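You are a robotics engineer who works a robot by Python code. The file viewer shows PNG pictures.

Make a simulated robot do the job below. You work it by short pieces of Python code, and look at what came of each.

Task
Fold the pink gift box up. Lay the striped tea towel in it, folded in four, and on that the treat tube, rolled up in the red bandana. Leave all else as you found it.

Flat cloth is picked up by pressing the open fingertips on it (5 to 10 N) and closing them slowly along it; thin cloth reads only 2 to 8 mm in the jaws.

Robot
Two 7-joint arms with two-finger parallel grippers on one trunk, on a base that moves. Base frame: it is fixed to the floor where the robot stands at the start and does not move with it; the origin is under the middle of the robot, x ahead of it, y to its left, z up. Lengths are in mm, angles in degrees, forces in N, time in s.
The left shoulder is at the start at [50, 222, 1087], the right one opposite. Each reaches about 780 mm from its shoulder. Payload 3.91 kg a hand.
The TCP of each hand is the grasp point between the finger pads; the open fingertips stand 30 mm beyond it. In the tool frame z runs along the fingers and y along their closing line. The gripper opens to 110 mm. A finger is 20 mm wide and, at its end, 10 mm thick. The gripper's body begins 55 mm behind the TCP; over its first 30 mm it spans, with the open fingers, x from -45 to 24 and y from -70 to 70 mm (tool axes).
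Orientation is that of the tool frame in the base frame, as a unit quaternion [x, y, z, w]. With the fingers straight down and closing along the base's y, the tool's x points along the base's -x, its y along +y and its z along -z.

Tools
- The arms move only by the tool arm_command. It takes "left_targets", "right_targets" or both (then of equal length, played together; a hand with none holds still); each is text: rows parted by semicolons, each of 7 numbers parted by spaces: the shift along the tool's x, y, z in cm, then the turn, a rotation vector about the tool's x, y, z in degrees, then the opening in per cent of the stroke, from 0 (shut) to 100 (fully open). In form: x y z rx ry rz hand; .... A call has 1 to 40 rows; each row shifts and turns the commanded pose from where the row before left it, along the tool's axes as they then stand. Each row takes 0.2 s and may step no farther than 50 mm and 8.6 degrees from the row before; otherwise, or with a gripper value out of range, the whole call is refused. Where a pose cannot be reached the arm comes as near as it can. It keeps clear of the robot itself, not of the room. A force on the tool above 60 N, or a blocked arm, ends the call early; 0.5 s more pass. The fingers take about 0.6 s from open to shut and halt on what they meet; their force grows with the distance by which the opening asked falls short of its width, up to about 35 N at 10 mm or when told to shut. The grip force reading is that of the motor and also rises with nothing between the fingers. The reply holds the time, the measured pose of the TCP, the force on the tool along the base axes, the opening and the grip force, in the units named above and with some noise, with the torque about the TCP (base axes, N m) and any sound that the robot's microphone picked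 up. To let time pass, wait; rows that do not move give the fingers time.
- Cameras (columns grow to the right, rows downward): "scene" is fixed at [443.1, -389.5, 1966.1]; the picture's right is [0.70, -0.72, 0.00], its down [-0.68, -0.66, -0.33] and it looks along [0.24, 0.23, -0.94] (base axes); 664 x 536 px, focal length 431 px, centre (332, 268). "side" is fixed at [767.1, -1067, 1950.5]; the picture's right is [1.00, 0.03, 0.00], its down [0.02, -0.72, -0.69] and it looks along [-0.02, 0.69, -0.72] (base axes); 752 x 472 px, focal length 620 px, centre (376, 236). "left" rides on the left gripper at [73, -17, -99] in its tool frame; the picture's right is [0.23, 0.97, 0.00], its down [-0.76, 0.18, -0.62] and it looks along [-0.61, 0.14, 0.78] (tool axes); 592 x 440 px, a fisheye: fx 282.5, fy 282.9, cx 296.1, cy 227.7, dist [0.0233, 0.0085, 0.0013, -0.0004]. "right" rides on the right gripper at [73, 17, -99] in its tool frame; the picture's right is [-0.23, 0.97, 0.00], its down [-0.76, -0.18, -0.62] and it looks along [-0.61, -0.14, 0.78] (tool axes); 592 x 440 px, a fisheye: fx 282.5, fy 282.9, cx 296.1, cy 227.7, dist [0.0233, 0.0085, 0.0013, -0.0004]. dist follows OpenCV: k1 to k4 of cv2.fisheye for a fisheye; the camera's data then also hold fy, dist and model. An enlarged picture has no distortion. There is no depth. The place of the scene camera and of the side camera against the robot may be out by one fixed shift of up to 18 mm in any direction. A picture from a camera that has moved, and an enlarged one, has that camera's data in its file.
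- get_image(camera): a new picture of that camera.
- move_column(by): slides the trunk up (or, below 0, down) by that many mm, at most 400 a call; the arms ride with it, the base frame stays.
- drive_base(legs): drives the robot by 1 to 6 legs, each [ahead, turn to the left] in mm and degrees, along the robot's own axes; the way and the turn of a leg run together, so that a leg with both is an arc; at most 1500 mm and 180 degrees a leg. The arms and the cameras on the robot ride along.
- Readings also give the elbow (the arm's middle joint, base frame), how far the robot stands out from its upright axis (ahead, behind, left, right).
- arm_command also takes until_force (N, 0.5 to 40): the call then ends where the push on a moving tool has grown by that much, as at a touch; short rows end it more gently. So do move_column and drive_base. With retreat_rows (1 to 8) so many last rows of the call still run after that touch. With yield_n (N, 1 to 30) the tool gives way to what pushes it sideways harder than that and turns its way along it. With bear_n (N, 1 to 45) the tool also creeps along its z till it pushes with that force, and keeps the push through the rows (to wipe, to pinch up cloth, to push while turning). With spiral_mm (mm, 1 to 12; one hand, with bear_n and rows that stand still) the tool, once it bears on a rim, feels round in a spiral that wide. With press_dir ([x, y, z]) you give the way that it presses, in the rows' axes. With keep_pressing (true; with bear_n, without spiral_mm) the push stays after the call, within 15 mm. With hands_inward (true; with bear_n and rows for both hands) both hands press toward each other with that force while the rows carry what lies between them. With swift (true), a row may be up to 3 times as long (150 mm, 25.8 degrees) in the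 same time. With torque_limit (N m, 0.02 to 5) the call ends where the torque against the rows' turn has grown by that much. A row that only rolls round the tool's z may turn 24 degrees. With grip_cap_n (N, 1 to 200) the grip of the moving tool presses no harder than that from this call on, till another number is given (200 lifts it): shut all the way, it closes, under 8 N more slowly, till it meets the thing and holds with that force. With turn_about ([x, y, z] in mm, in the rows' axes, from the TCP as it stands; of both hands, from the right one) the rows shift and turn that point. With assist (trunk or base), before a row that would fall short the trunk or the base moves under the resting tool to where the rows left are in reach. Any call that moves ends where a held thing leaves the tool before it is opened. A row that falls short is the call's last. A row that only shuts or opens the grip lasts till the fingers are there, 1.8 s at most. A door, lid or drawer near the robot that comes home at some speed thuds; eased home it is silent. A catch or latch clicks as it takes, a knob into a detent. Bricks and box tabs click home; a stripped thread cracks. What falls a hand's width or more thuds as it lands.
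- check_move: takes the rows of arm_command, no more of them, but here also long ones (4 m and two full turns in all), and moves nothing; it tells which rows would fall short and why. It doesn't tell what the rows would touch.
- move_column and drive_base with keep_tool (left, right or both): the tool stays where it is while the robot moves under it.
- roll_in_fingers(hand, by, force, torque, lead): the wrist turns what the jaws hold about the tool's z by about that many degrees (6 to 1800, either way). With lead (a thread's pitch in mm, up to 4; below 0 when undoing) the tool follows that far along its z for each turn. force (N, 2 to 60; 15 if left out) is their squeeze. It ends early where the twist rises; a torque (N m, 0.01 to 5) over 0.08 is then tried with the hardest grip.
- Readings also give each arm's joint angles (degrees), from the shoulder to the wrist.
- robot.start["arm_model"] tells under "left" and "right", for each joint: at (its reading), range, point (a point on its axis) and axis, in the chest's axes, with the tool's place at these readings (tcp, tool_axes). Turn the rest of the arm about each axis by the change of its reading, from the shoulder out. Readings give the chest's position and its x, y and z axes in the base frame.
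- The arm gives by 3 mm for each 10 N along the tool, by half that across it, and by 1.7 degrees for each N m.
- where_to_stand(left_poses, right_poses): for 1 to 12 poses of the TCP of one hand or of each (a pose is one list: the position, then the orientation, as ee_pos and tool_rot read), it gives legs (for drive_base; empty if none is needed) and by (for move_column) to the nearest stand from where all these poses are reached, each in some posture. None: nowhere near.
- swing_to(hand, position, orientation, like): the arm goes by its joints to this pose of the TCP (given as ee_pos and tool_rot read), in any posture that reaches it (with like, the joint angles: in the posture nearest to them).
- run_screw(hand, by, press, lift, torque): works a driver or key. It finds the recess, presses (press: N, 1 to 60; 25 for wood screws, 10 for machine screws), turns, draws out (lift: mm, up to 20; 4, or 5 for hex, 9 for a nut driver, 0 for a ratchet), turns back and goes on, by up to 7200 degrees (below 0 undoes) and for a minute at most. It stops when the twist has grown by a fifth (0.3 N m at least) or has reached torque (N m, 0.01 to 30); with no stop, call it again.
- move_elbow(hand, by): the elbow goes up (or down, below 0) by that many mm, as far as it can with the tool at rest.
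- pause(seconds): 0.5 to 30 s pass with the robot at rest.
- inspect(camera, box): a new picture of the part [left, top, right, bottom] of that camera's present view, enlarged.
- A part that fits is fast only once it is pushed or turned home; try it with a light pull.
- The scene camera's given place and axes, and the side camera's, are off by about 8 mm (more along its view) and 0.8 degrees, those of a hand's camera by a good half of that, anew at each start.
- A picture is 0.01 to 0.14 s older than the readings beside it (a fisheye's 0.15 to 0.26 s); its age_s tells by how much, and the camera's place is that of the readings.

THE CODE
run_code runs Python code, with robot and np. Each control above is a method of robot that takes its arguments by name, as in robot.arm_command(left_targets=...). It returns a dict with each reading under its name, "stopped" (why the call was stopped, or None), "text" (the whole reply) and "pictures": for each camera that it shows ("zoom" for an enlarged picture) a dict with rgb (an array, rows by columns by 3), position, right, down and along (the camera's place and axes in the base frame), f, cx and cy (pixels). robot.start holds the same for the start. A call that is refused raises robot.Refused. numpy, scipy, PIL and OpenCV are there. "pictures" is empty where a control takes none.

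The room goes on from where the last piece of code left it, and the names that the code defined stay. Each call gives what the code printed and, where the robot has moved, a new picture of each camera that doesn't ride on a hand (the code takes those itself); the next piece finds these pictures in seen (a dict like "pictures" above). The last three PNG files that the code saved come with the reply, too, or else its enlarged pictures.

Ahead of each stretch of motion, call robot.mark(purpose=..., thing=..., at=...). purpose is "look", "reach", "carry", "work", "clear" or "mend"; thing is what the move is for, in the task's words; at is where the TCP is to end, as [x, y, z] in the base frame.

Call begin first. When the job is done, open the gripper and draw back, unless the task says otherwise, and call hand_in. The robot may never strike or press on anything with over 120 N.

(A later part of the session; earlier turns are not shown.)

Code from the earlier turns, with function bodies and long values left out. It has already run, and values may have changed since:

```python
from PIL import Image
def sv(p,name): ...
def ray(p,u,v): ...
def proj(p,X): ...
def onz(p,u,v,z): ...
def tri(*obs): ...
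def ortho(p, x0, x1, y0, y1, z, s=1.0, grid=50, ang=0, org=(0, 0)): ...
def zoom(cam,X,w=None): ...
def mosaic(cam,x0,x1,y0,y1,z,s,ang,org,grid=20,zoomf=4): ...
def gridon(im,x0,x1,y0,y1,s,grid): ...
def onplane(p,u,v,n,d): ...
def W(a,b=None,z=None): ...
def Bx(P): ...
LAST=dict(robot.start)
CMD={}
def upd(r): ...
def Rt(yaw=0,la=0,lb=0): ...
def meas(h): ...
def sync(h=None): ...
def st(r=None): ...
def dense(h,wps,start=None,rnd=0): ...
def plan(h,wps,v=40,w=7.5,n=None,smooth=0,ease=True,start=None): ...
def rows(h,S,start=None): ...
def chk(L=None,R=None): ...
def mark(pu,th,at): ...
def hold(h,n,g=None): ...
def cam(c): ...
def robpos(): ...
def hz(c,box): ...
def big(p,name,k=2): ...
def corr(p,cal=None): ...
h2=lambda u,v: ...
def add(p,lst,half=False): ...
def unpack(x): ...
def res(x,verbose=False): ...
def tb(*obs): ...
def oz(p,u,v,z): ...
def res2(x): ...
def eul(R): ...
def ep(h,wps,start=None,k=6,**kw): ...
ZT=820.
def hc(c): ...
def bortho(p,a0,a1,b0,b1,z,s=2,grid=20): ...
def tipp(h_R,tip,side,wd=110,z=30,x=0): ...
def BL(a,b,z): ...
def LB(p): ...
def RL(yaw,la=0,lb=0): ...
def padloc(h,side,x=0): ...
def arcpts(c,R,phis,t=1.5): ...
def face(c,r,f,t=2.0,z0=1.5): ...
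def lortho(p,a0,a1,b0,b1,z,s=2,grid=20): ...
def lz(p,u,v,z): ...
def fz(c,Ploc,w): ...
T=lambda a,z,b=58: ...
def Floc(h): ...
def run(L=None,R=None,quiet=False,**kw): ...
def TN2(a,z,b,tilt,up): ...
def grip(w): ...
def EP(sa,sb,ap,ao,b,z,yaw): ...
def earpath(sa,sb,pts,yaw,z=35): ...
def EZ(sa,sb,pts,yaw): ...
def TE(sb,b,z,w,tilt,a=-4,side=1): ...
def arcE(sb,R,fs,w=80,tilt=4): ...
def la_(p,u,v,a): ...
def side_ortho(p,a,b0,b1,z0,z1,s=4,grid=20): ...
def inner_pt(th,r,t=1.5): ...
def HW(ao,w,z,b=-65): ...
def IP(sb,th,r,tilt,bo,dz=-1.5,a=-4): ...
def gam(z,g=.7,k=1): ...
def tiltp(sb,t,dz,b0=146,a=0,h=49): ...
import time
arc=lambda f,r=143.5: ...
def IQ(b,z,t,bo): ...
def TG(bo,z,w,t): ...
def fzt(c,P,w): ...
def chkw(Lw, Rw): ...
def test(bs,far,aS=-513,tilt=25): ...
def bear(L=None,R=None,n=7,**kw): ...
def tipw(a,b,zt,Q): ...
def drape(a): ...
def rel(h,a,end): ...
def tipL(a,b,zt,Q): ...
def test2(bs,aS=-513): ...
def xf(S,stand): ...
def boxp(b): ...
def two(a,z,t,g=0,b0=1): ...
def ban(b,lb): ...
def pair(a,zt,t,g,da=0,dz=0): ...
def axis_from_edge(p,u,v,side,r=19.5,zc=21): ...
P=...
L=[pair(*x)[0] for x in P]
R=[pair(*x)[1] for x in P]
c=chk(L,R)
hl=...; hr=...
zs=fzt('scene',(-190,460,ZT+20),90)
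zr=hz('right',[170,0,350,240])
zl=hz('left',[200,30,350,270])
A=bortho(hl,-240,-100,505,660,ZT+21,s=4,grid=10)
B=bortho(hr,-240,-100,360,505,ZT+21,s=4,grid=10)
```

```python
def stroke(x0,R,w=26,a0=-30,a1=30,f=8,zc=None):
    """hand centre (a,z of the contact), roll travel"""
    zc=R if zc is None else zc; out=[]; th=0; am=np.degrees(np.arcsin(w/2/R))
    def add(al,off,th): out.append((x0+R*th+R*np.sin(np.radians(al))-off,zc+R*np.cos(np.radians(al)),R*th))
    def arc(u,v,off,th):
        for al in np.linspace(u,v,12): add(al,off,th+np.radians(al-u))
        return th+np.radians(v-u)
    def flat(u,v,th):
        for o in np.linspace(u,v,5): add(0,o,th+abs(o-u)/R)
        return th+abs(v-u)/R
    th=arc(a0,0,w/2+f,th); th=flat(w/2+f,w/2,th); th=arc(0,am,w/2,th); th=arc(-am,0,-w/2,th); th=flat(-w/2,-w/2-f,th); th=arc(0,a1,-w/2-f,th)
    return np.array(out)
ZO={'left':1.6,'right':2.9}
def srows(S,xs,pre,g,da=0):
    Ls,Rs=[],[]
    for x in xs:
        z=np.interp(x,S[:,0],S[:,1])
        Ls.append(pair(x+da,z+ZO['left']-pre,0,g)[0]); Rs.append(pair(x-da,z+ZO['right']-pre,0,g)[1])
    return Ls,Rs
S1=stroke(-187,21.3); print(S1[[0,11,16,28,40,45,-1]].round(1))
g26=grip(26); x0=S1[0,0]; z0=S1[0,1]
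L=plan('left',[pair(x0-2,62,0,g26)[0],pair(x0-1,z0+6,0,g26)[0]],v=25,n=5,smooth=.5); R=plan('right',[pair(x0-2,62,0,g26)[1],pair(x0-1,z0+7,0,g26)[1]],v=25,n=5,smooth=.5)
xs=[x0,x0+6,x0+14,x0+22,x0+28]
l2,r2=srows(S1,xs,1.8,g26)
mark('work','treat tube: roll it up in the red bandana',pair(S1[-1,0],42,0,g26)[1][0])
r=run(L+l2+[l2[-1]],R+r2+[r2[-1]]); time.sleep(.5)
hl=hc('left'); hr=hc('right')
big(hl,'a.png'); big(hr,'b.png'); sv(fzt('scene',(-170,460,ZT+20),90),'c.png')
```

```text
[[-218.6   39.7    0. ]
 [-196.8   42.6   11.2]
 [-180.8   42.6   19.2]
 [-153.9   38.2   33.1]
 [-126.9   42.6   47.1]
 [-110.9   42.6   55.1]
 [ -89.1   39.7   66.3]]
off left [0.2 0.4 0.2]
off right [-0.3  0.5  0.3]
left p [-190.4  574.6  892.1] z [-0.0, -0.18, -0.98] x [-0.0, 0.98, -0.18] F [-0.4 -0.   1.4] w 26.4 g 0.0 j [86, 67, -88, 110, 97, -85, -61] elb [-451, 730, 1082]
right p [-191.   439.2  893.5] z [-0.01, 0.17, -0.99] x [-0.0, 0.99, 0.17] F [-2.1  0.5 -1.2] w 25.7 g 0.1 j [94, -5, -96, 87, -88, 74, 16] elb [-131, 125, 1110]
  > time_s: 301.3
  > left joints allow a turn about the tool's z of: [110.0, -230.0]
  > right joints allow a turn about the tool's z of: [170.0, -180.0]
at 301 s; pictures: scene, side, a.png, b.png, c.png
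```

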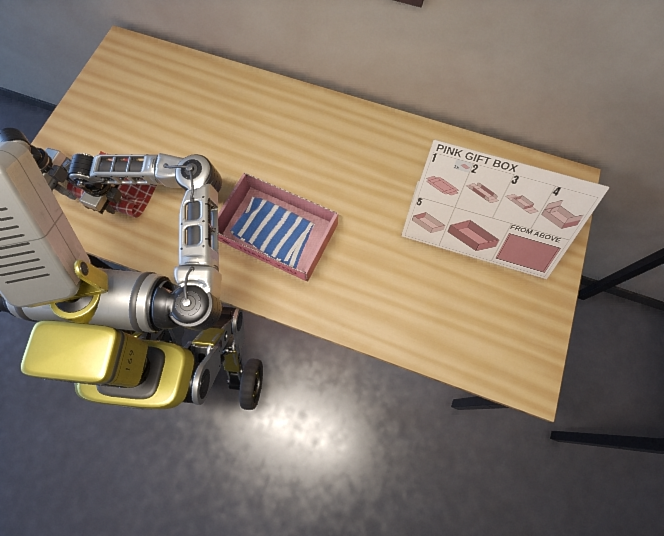

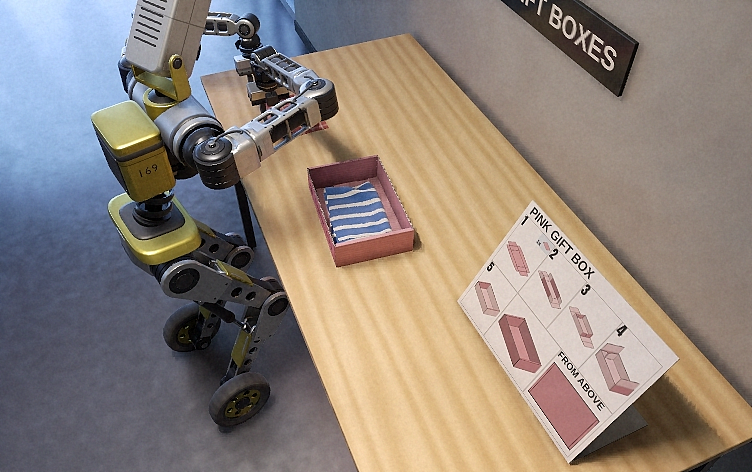

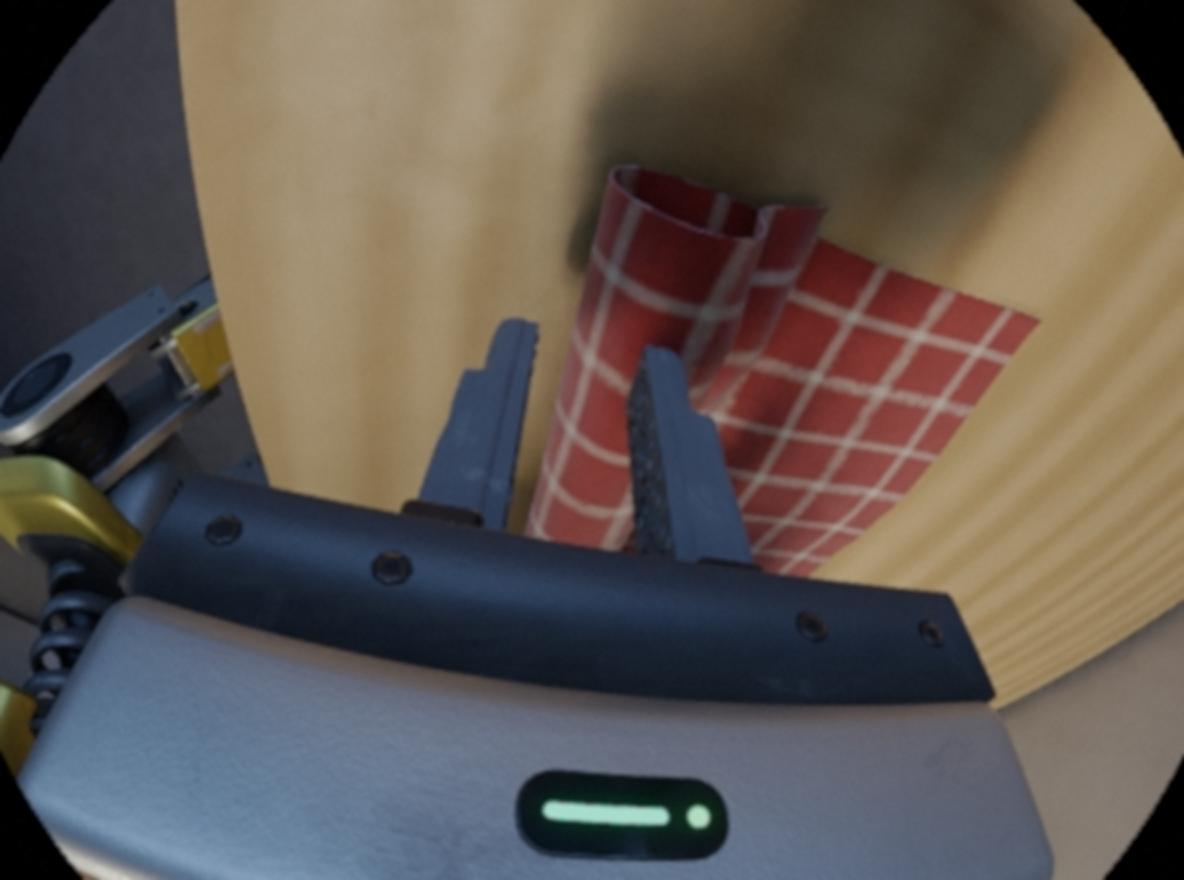

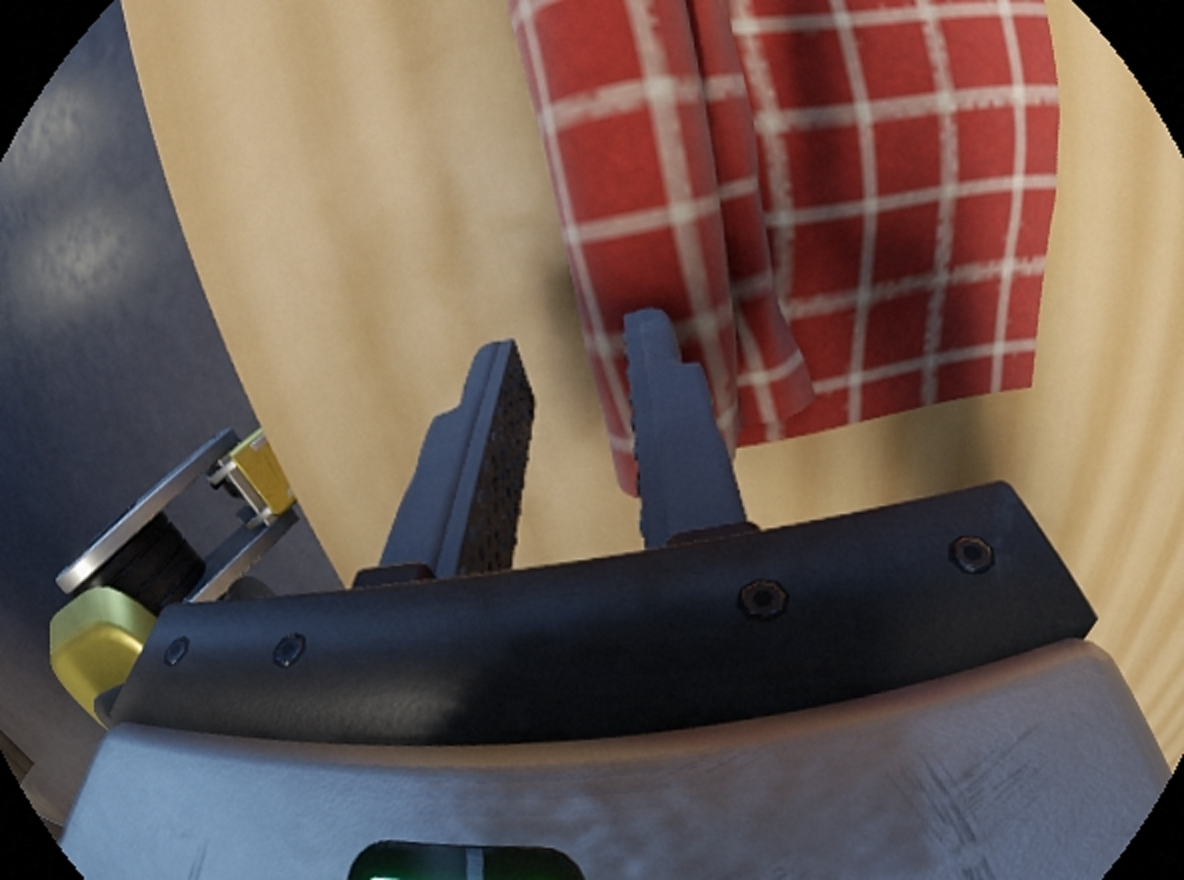

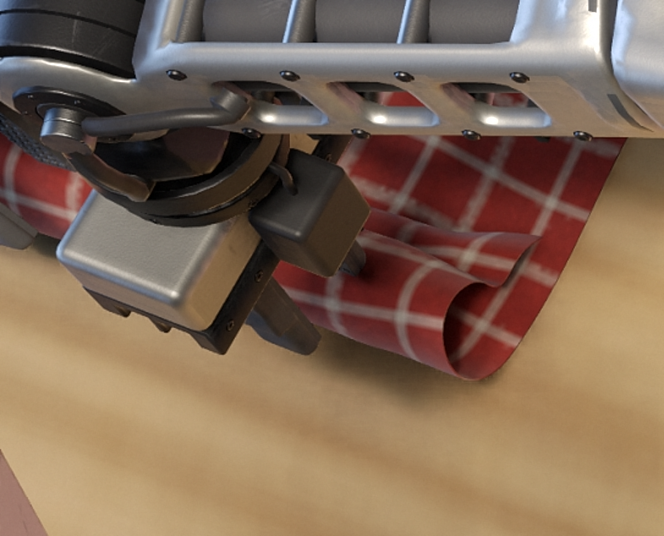

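```python
def rear(): 
    return None
print('rear',axis_from_edge(hr,268,50,-1,r=20.5),axis_from_edge(hr,294,165,-1,r=20.5),axis_from_edge(hl,288,170,-1,r=20.5),axis_from_edge(hl,270,240,-1,r=20.5))
zs=fzt('scene',(-170,460,ZT+20),90)
print('right flap corner',tb((hr,407,202),(zs,541,237)))
A=bortho(hl,-220,-80,505,660,ZT+21,s=4,grid=10); B=bortho(hr,-220,-80,360,505,ZT+21,s=4,grid=10)
Image.fromarray(np.hstack([A,B])).save('c.png'); sv(hz('left',[280,60,440,220]),'a.png')
```

```text
rear (np.float64(-168.0), 512) (np.float64(-168.6), 447) (np.float64(-173.5), 561) (np.float64(-173.4), 492)
right flap corner (array([-121.8,  402.8,  821.9]), array([1., 1.]))
at 301 s; pictures: c.png, a.png
```

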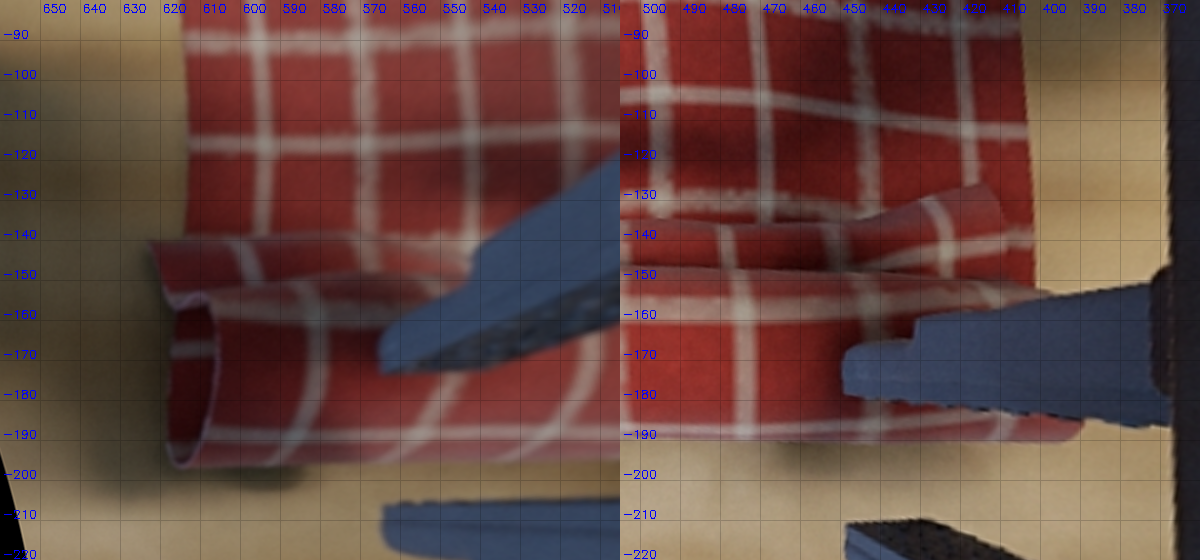

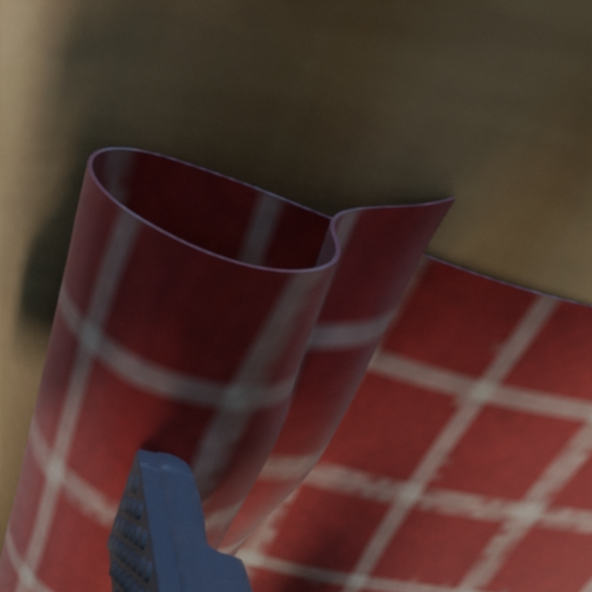

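```python
ZO={'left':0.4,'right':0.7}
xs=[-187,-180,-172,-163,-154,-145,-136,-127,-118,-110,-102,-95,-89]
l2,r2=srows(S1,xs,1.8,g26)
r=run(l2[:8],r2[:8],quiet=True); print(LAST['left_wrist_force'],LAST['right_wrist_force'])
if max(LAST['left_wrist_force'][2],LAST['right_wrist_force'][2])<12:
    r=run(l2[8:],r2[8:])
time.sleep(.5); hl=hc('left'); hr=hc('right')
big(hl,'a.png'); big(hr,'b.png'); sv(fzt('scene',(-130,460,ZT+20),90),'c.png')
```

```text
[-0.8, -0.4, 2.4] [-0.9, -0.7, 1.6]
off left [-0.2  0.2  3.3]
off right [-0.3 -0.2  3.7]
left p [-89.2 574.4 891.2] z [-0.0, -0.17, -0.98] x [-0.0, 0.98, -0.17] F [0.3 0.4 7.3] w 26.2 g 0.0 j [87, 49, -88, 85, 98, -86, -69] elb [-364, 695, 1079]
right p [-89.3 438.6 891.9] z [-0.0, 0.17, -0.98] x [-0.0, 0.98, 0.17] F [ 0.8 -0.2  6.3] w 25.7 g 0.0 j [92, -4, -95, 68, -85, 76, -4] elb [-129, 121, 1098]
  > time_s: 304.7
  > left joints allow a turn about the tool's z of: [100.0, -240.0]
  > right joints allow a turn about the tool's z of: [180.0, -160.0]
at 305 s; pictures: scene, side, a.png, b.png, c.png
```

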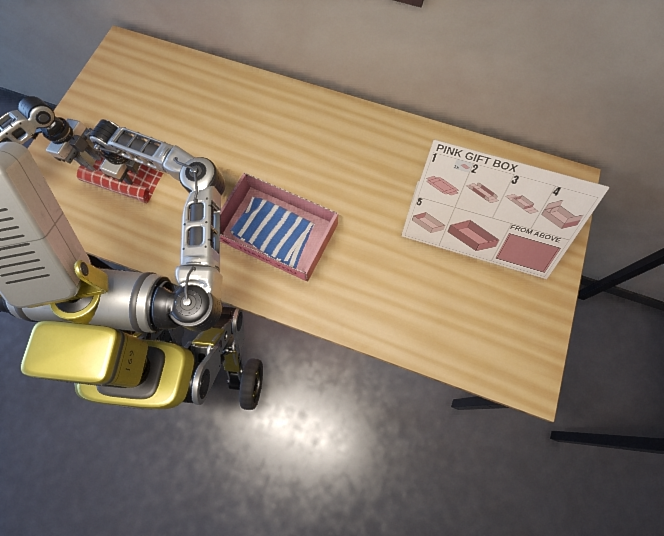

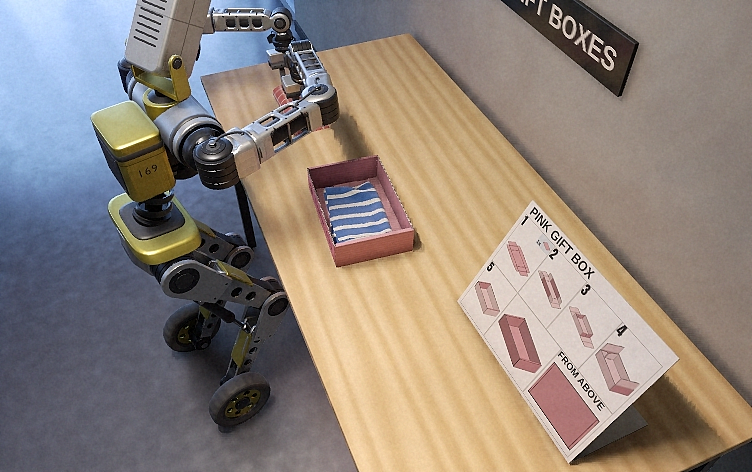

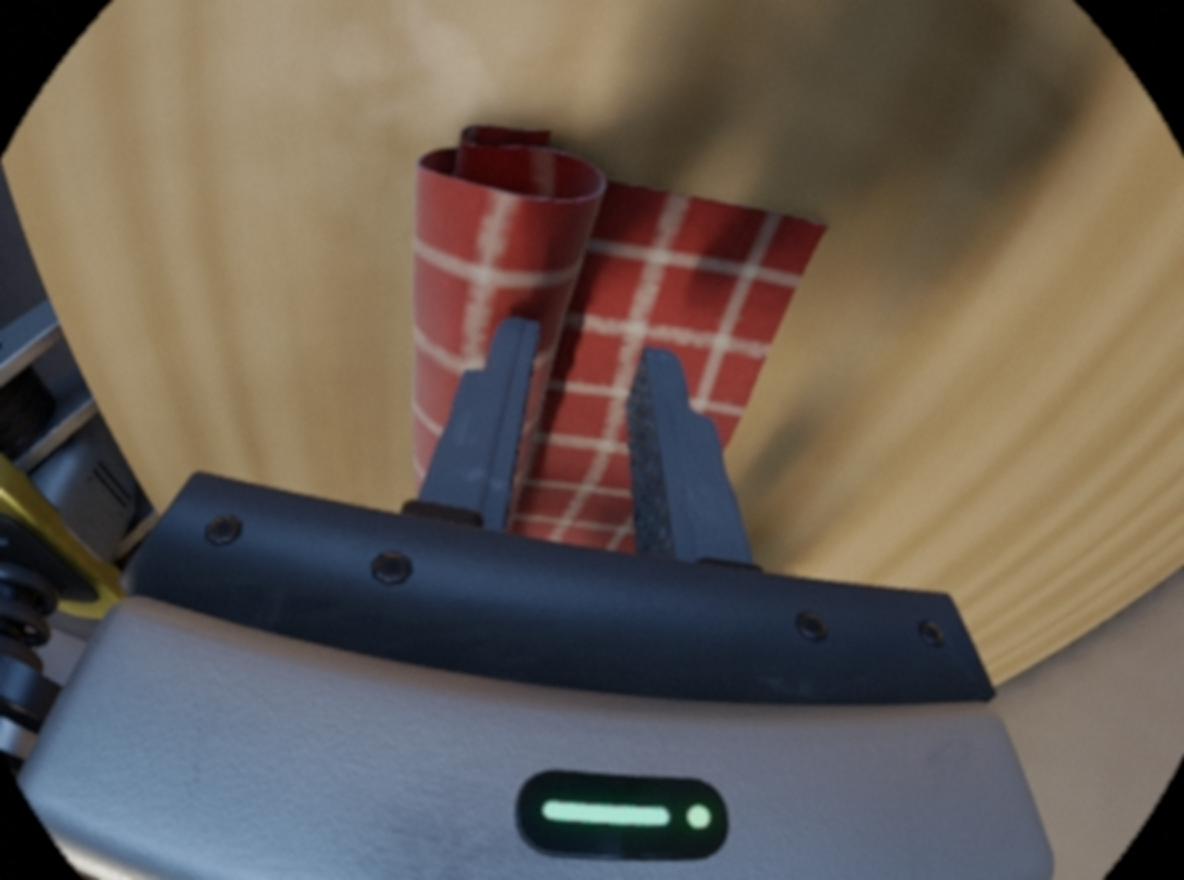

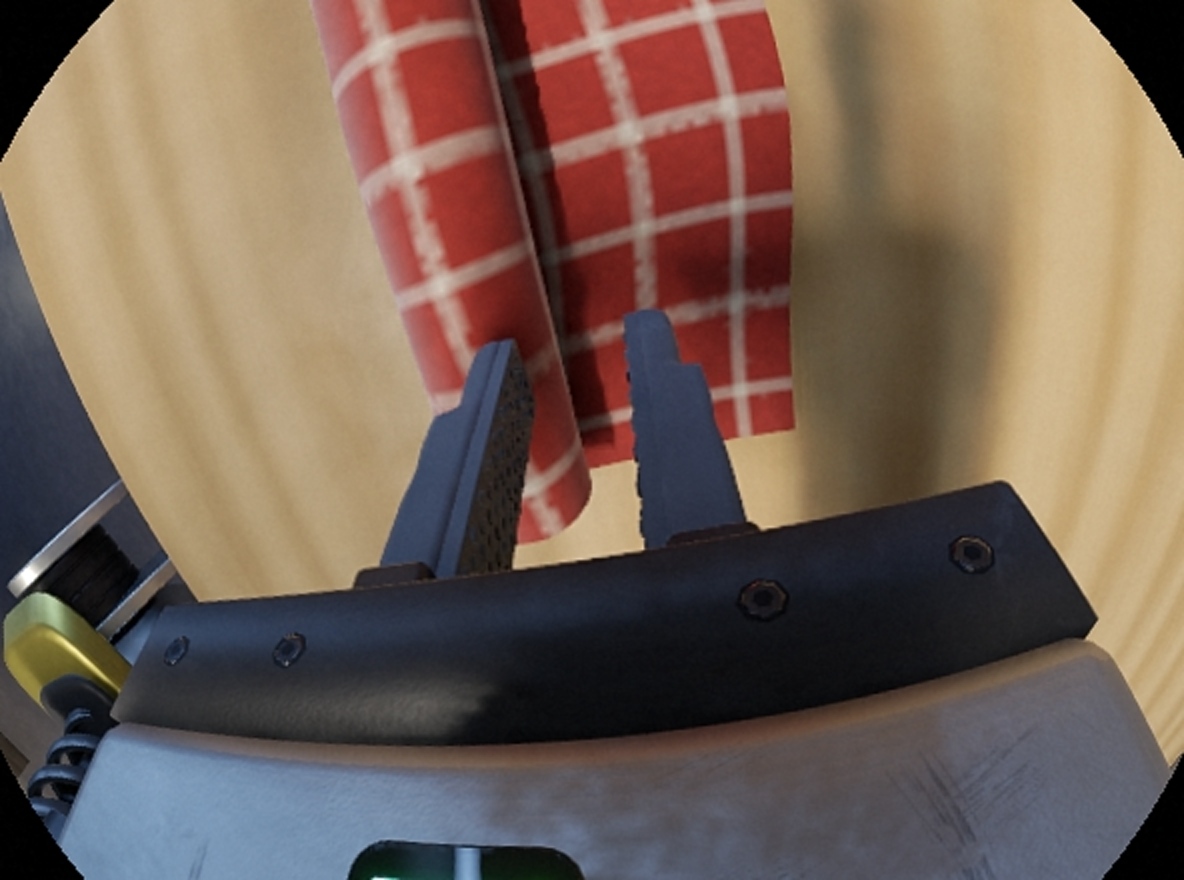

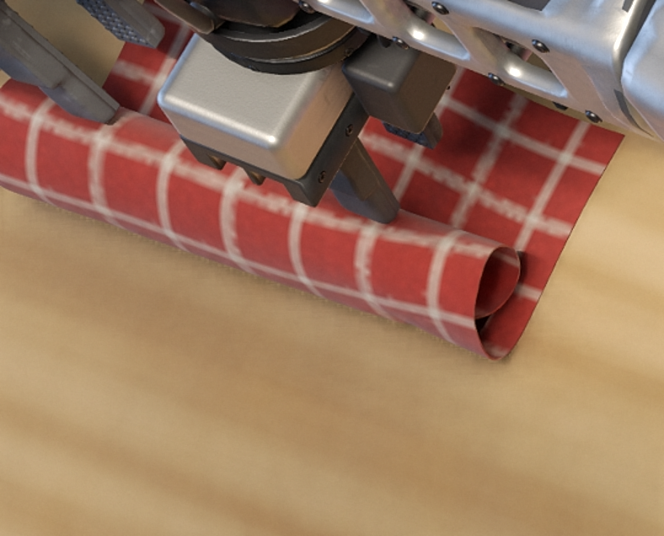

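```python
def axis2(p,u1,v1,u2,v2,zc=22):
    a=axis_from_edge(p,u1,v1,-1,r=0,zc=zc); b=axis_from_edge(p,u2,v2,1,r=0,zc=zc)
    A=oz(p,(u1+u2)/2,(v1+v2)/2,ZT+zc); C=Bx(corr(p)['position']); d=(A-C)[[0,2]]; d/=np.linalg.norm(d)
    return round((a[0]+b[0])/2,1), round((b[0]-a[0])*abs(d[1])/2,1), a[1], b[1]
print(axis2(hl,207,125,292,133),axis2(hl,207,190,272,190),axis2(hr,168,50,250,40),axis2(hr,200,152,270,135))
A=bortho(hl,-160,0,505,660,ZT+1,s=4,grid=10); B=bortho(hr,-160,0,360,505,ZT+1,s=4,grid=10)
Image.fromarray(np.hstack([A,B])).save('c.png'); sv(hz('left',[190,40,330,180]),'a.png')
```

```text
(np.float64(-119.5), np.float64(23.4), 583, 588) (np.float64(-120.7), np.float64(21.1), 534, 545) (np.float64(-117.0), np.float64(21.6), 528, 518) (np.float64(-117.3), np.float64(20.1), 467, 466)
at 305 s; pictures: c.png, a.png
```

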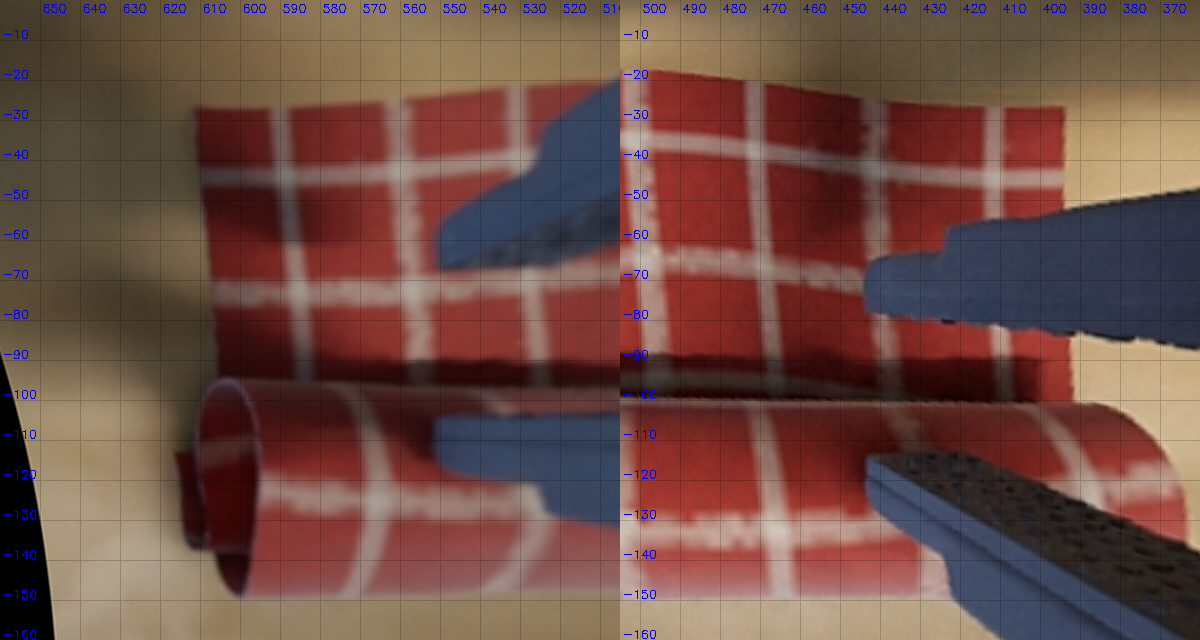

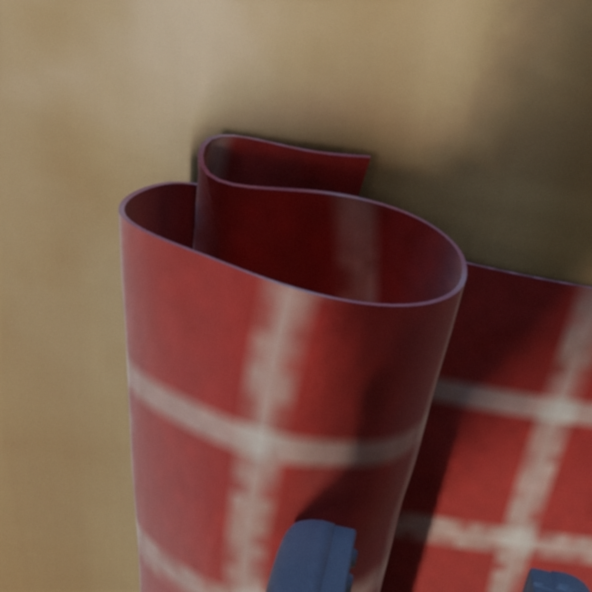

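```python
S2=stroke(-119,21.8,w=29,a0=-36,a1=36); print(S2[[0,11,16,28,40,45,-1]].round(1))
ZO={'left':0.0,'right':0.4}; g29=grip(29); x0=S2[0,0]; z0=S2[0,1]
T=[(-90,50),(-104,57),(-132,57),(x0-1,52),(x0-1,z0+3)]
L=[pair(a,z,0,g29)[0] for a,z in T]; R=[pair(a,z,0,g29)[1] for a,z in T]
xs=list(np.interp(np.arange(0,16.01,1),[0,3,4.6,8,11.4,13,16],S2[[0,11,16,28,40,45,-1],0]))
l2,r2=srows(S2,xs,1.8,g29)
c=chk(L+l2,R+r2)
if 'every row' in c['text']:
    mark('work','treat tube: roll it up in the red bandana',r2[-1][0])
    r=run(L+l2,R+r2)
    time.sleep(.5); hl=hc('left'); hr=hc('right')
    big(hl,'a.png'); big(hr,'b.png'); sv(fzt('scene',(-50,480,ZT+20),110),'c.png')
```

```text
[[-154.3   39.4    0. ]
 [-127.8   43.6   13.7]
 [-111.8   43.6   21.7]
 [ -81.4   38.1   37.6]
 [ -51.1   43.6   53.4]
 [ -35.1   43.6   61.4]
 [  -8.6   39.4   75.1]]
every row is in reach
off left [-0.1  0.1  2.6]
off right [-1.  -0.4  1. ]
left p [ -8.7 574.3 889.8] z [-0.0, -0.18, -0.98] x [-0.0, 0.98, -0.18] F [ 0.7 -0.4  5.3] w 29.0 g 0.0 j [88, 32, -88, 56, 98, -88, -80] elb [-295, 639, 1079]
right p [ -9.5 438.4 888.6] z [-0.0, 0.17, -0.98] x [0.0, 0.98, 0.17] F [ 0.1 -0.9  3.9] w 29.3 g 0.1 j [90, -10, -94, 42, -83, 78, -24] elb [-142, 150, 1087]
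  > time_s: 309.6
  > left joints allow a turn about the tool's z of: [90.0, -250.0]
  > right joints allow a turn about the tool's z of: [200.0, -140.0]
at 310 s; pictures: scene, side, a.png, b.png, c.png
```

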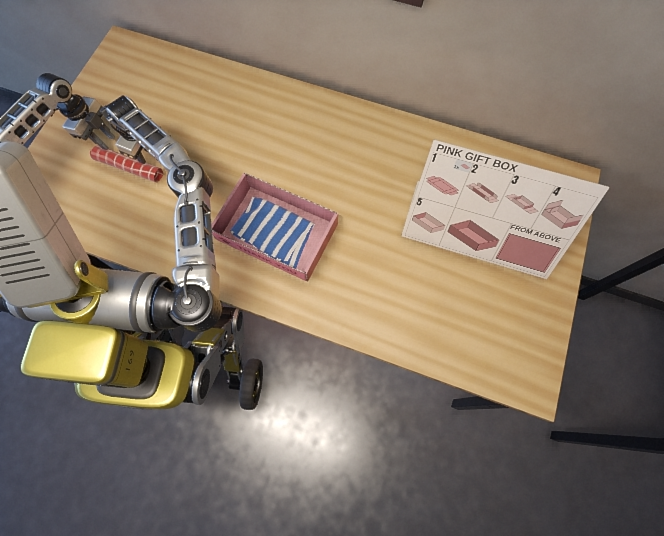

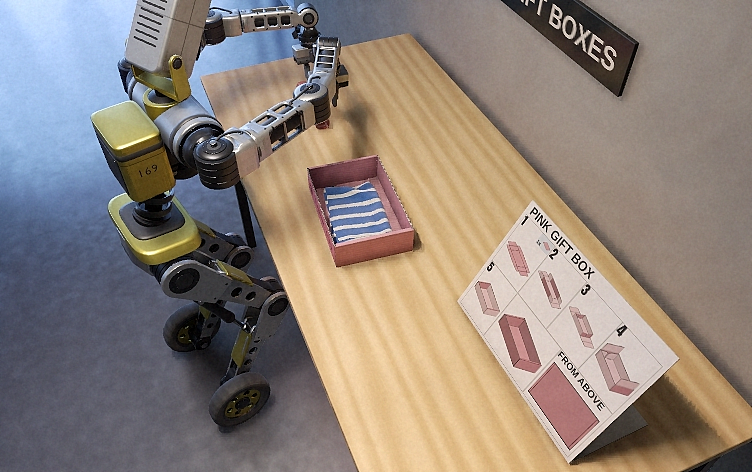

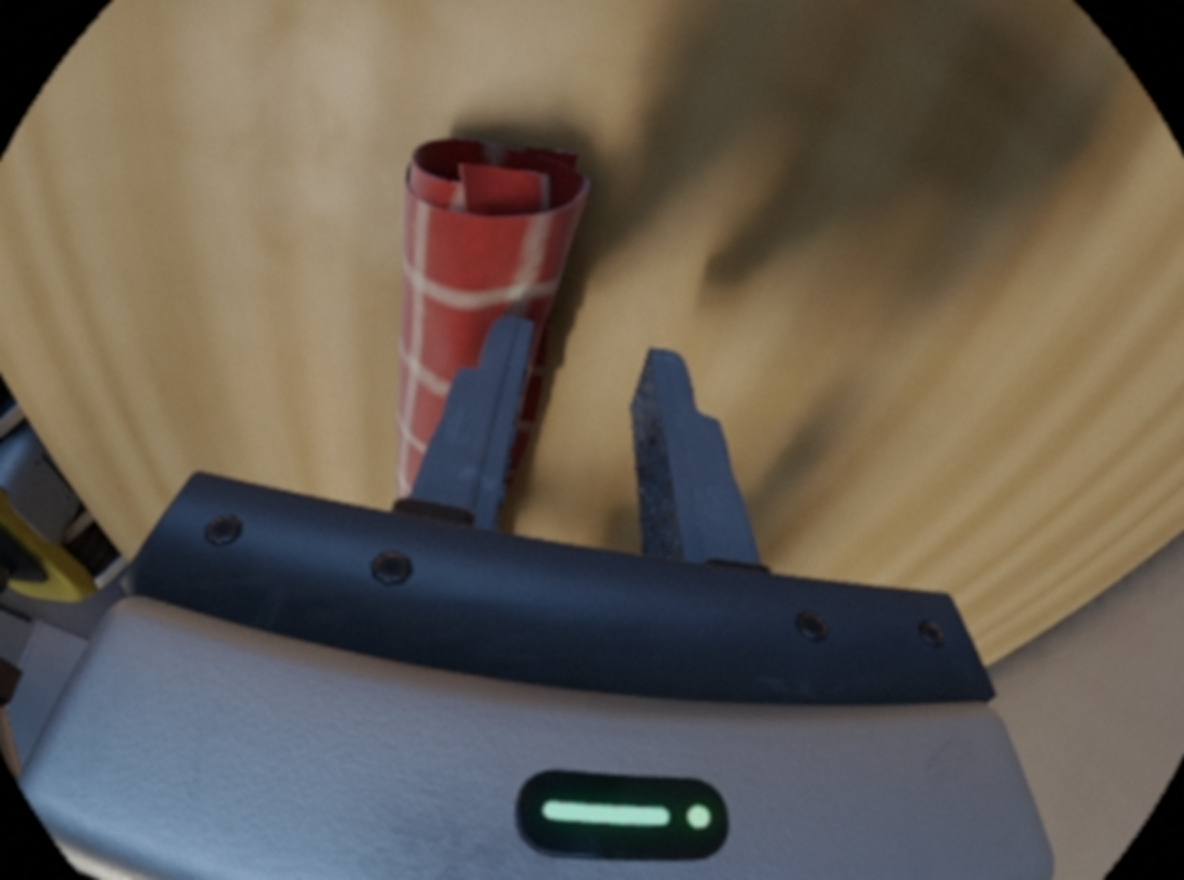

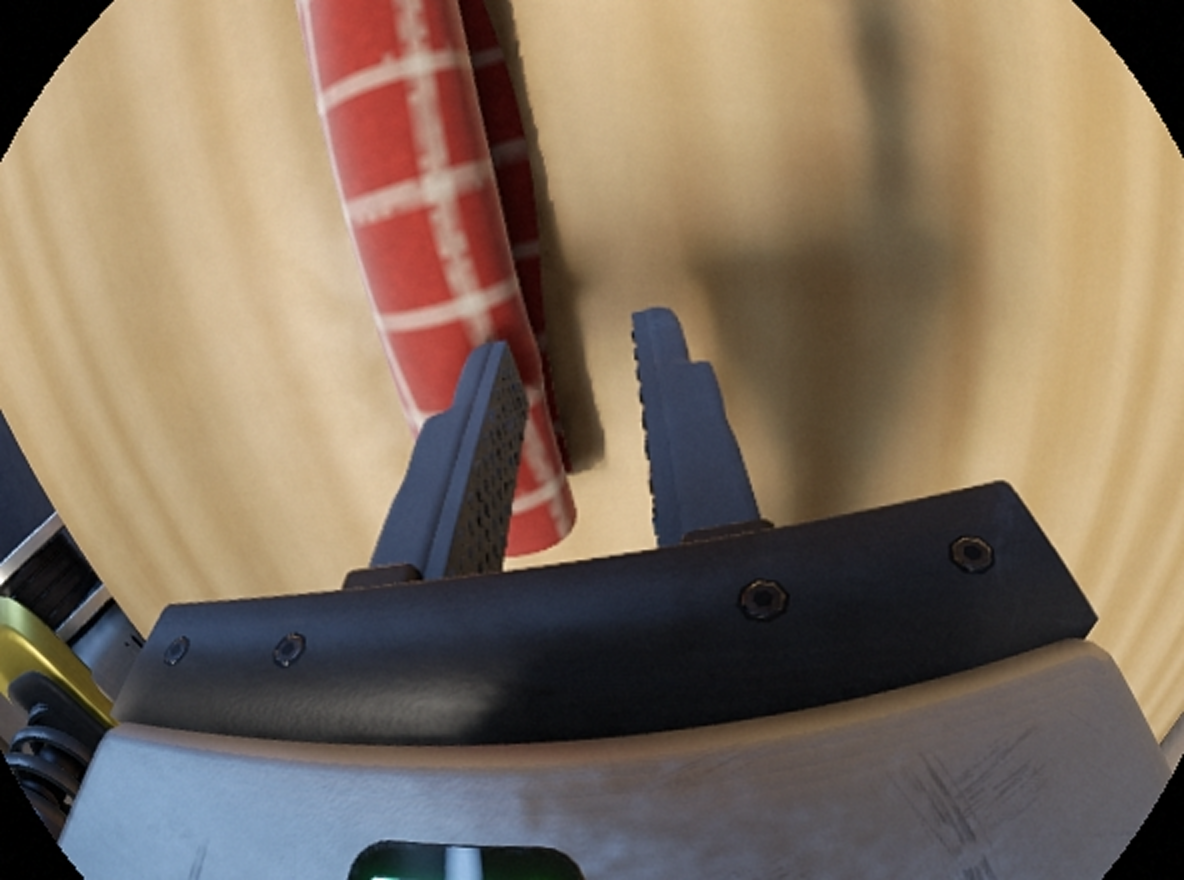

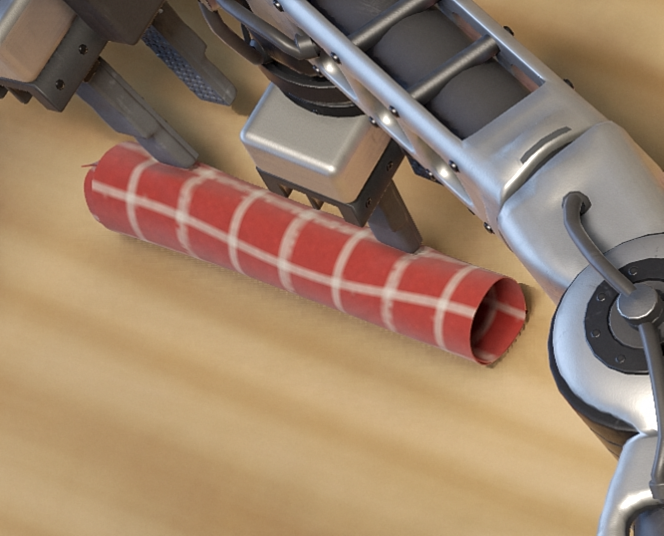

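```python
print(axis2(hl,201,140,282,143),axis2(hl,199,190,266,190),axis2(hr,160,50,236,40),axis2(hr,186,152,257,140))
zs=fzt('scene',(-50,480,ZT+20),110); Image.fromarray(bortho(zs,-100,10,370,650,ZT+22,s=3.5,grid=10)).save('a.png')
cur=robpos(); print(cur)
def place(lb): return [(tipL(a,6,z,RL(-90,0,lb)),RL(-90,0,lb),0) for a,z in [(30,130),(45,55),(3,19),(3,130)]]
for hd in (-5,-10,-15):
    for lb in (0,10):
        stand=(cur[0][0],cur[0][1],hd); print(hd,lb,end=' ')
        chk(L=[(CMD['left'][0]+[0,0,100],CMD['left'][1],0)]+xf(place(lb),stand),R=[(CMD['right'][0]+[0,-60,120],CMD['right'][1],0),(np.array([-103,-46,ZT+250]),Rt(-60),0)]+[(np.array([-103,-46,ZT+250]),Rt(-60),0)]*3)
```

```text
(np.float64(-42.5), np.float64(22.7), 573, 581) (np.float64(-44.8), np.float64(21.7), 534, 545) (np.float64(-41.6), np.float64(19.8), 529, 520) (np.float64(-44.2), np.float64(19.8), 469, 465)
(array([-508.7,  212.2]), 14.399999999999999)
-5 0 left hand would fall short: row 2, 3, 4, 5 (row 2: joint 2 at its end (1 is at the shoulder); short by 25.0 mm and 1.0 degrees; no clear posture reaches the last pose from here; with assist the robot looks for a place from which the rows are in reach)
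-5 10 every row is in reach
-10 0 every row is in reach
-10 10 every row is in reach
-15 0 every row is in reach
-15 10 every row is in reach
at 310 s; pictures: scene, side, a.png
```

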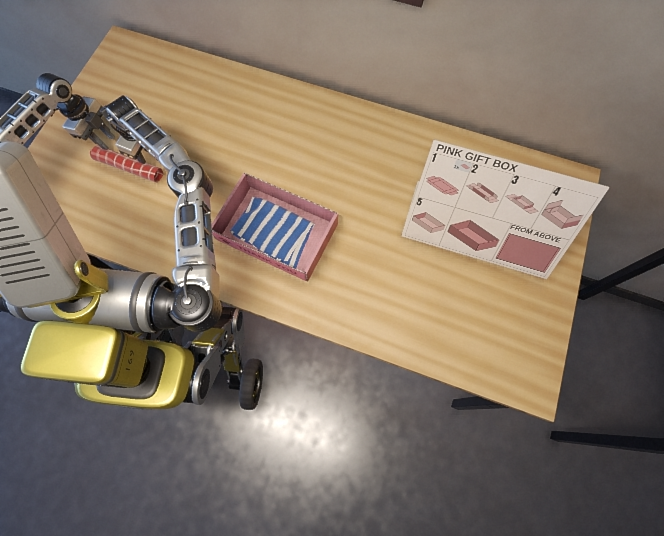

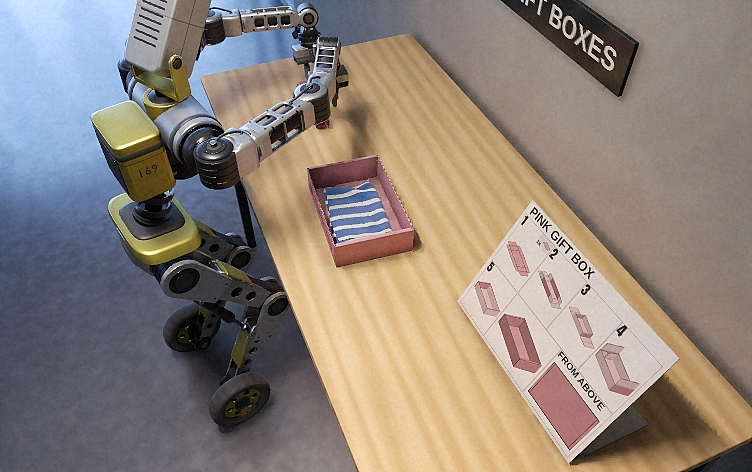

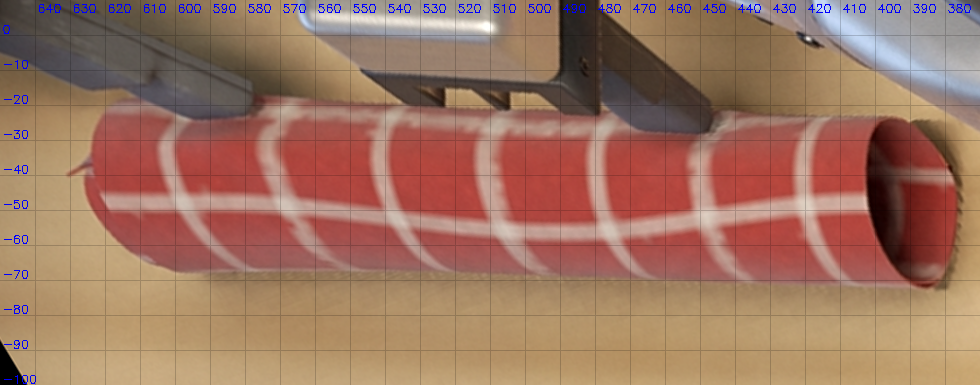

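```python
QG=Rt(-91)
upl,upr=pair(-7,54,0,g29)
L=[upl]+[pair(-12,66,0,36)[0]]+plan('left',[(tipw(-44.5,503,64,QG),QG,58)],n=6,start=pair(-12,66,0,36)[0][:2])
L=L[:2]+[(p,q,max(g,36)) for p,q,g in L[2:]]
R=[upr]+plan('right',[(np.array([-25,385,ZT+135]),Rt(-88,0,-6),40),(np.array([-80,150,ZT+230]),Rt(-70),70),(np.array([-110,-40,ZT+250]),Rt(-55),100)],v=46,smooth=1,start=upr[:2])
print(len(L),len(R)); c=chk(L,R)
if 'every row' in c['text']:
    mark('reach','treat tube rolled in the red bandana',tipw(-44.5,503,11,QG))
    r=run(L,R); sync(); time.sleep(.4); hl=hc('left'); big(hl,'a.png')
    zs=fzt('scene',(-50,480,ZT+20),110); Image.fromarray(bortho(zs,-100,10,370,650,ZT+22,s=3.5,grid=10)).save('b.png')
    Image.fromarray(bortho(hl,-100,10,370,650,ZT+22,s=3.5,grid=10)).save('c.png')
```

```text
8 14
every row is in reach
off left [-0.6  0.7 -0.1]
off right [-0.3  0.   0.4]
left p [-45.1 503.7 913.9] z [-0.0, -0.0, -1.0] x [0.01, 1.0, -0.0] F [ 0.3 -0.   0.9] w 64.1 g 0.0 j [94, 33, -93, 80, 93, -90, -58] elb [-298, 643, 1104]
right p [-110.3  -40.  1070.4] z [-0.01, 0.0, -1.0] x [-0.57, 0.82, 0.01] F [ 0.6 -0.3  1. ] w 109.9 g 0.1 j [118, 77, -86, 116, -69, 115, -67] elb [-261, -249, 1131]
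  > time_s: 312.9
  > left joints allow a turn about the tool's z of: [110.0, -230.0]
  > right joints allow a turn about the tool's z of: [240.0, -100.0]
at 313 s; pictures: scene, side, a.png, b.png, c.png
```

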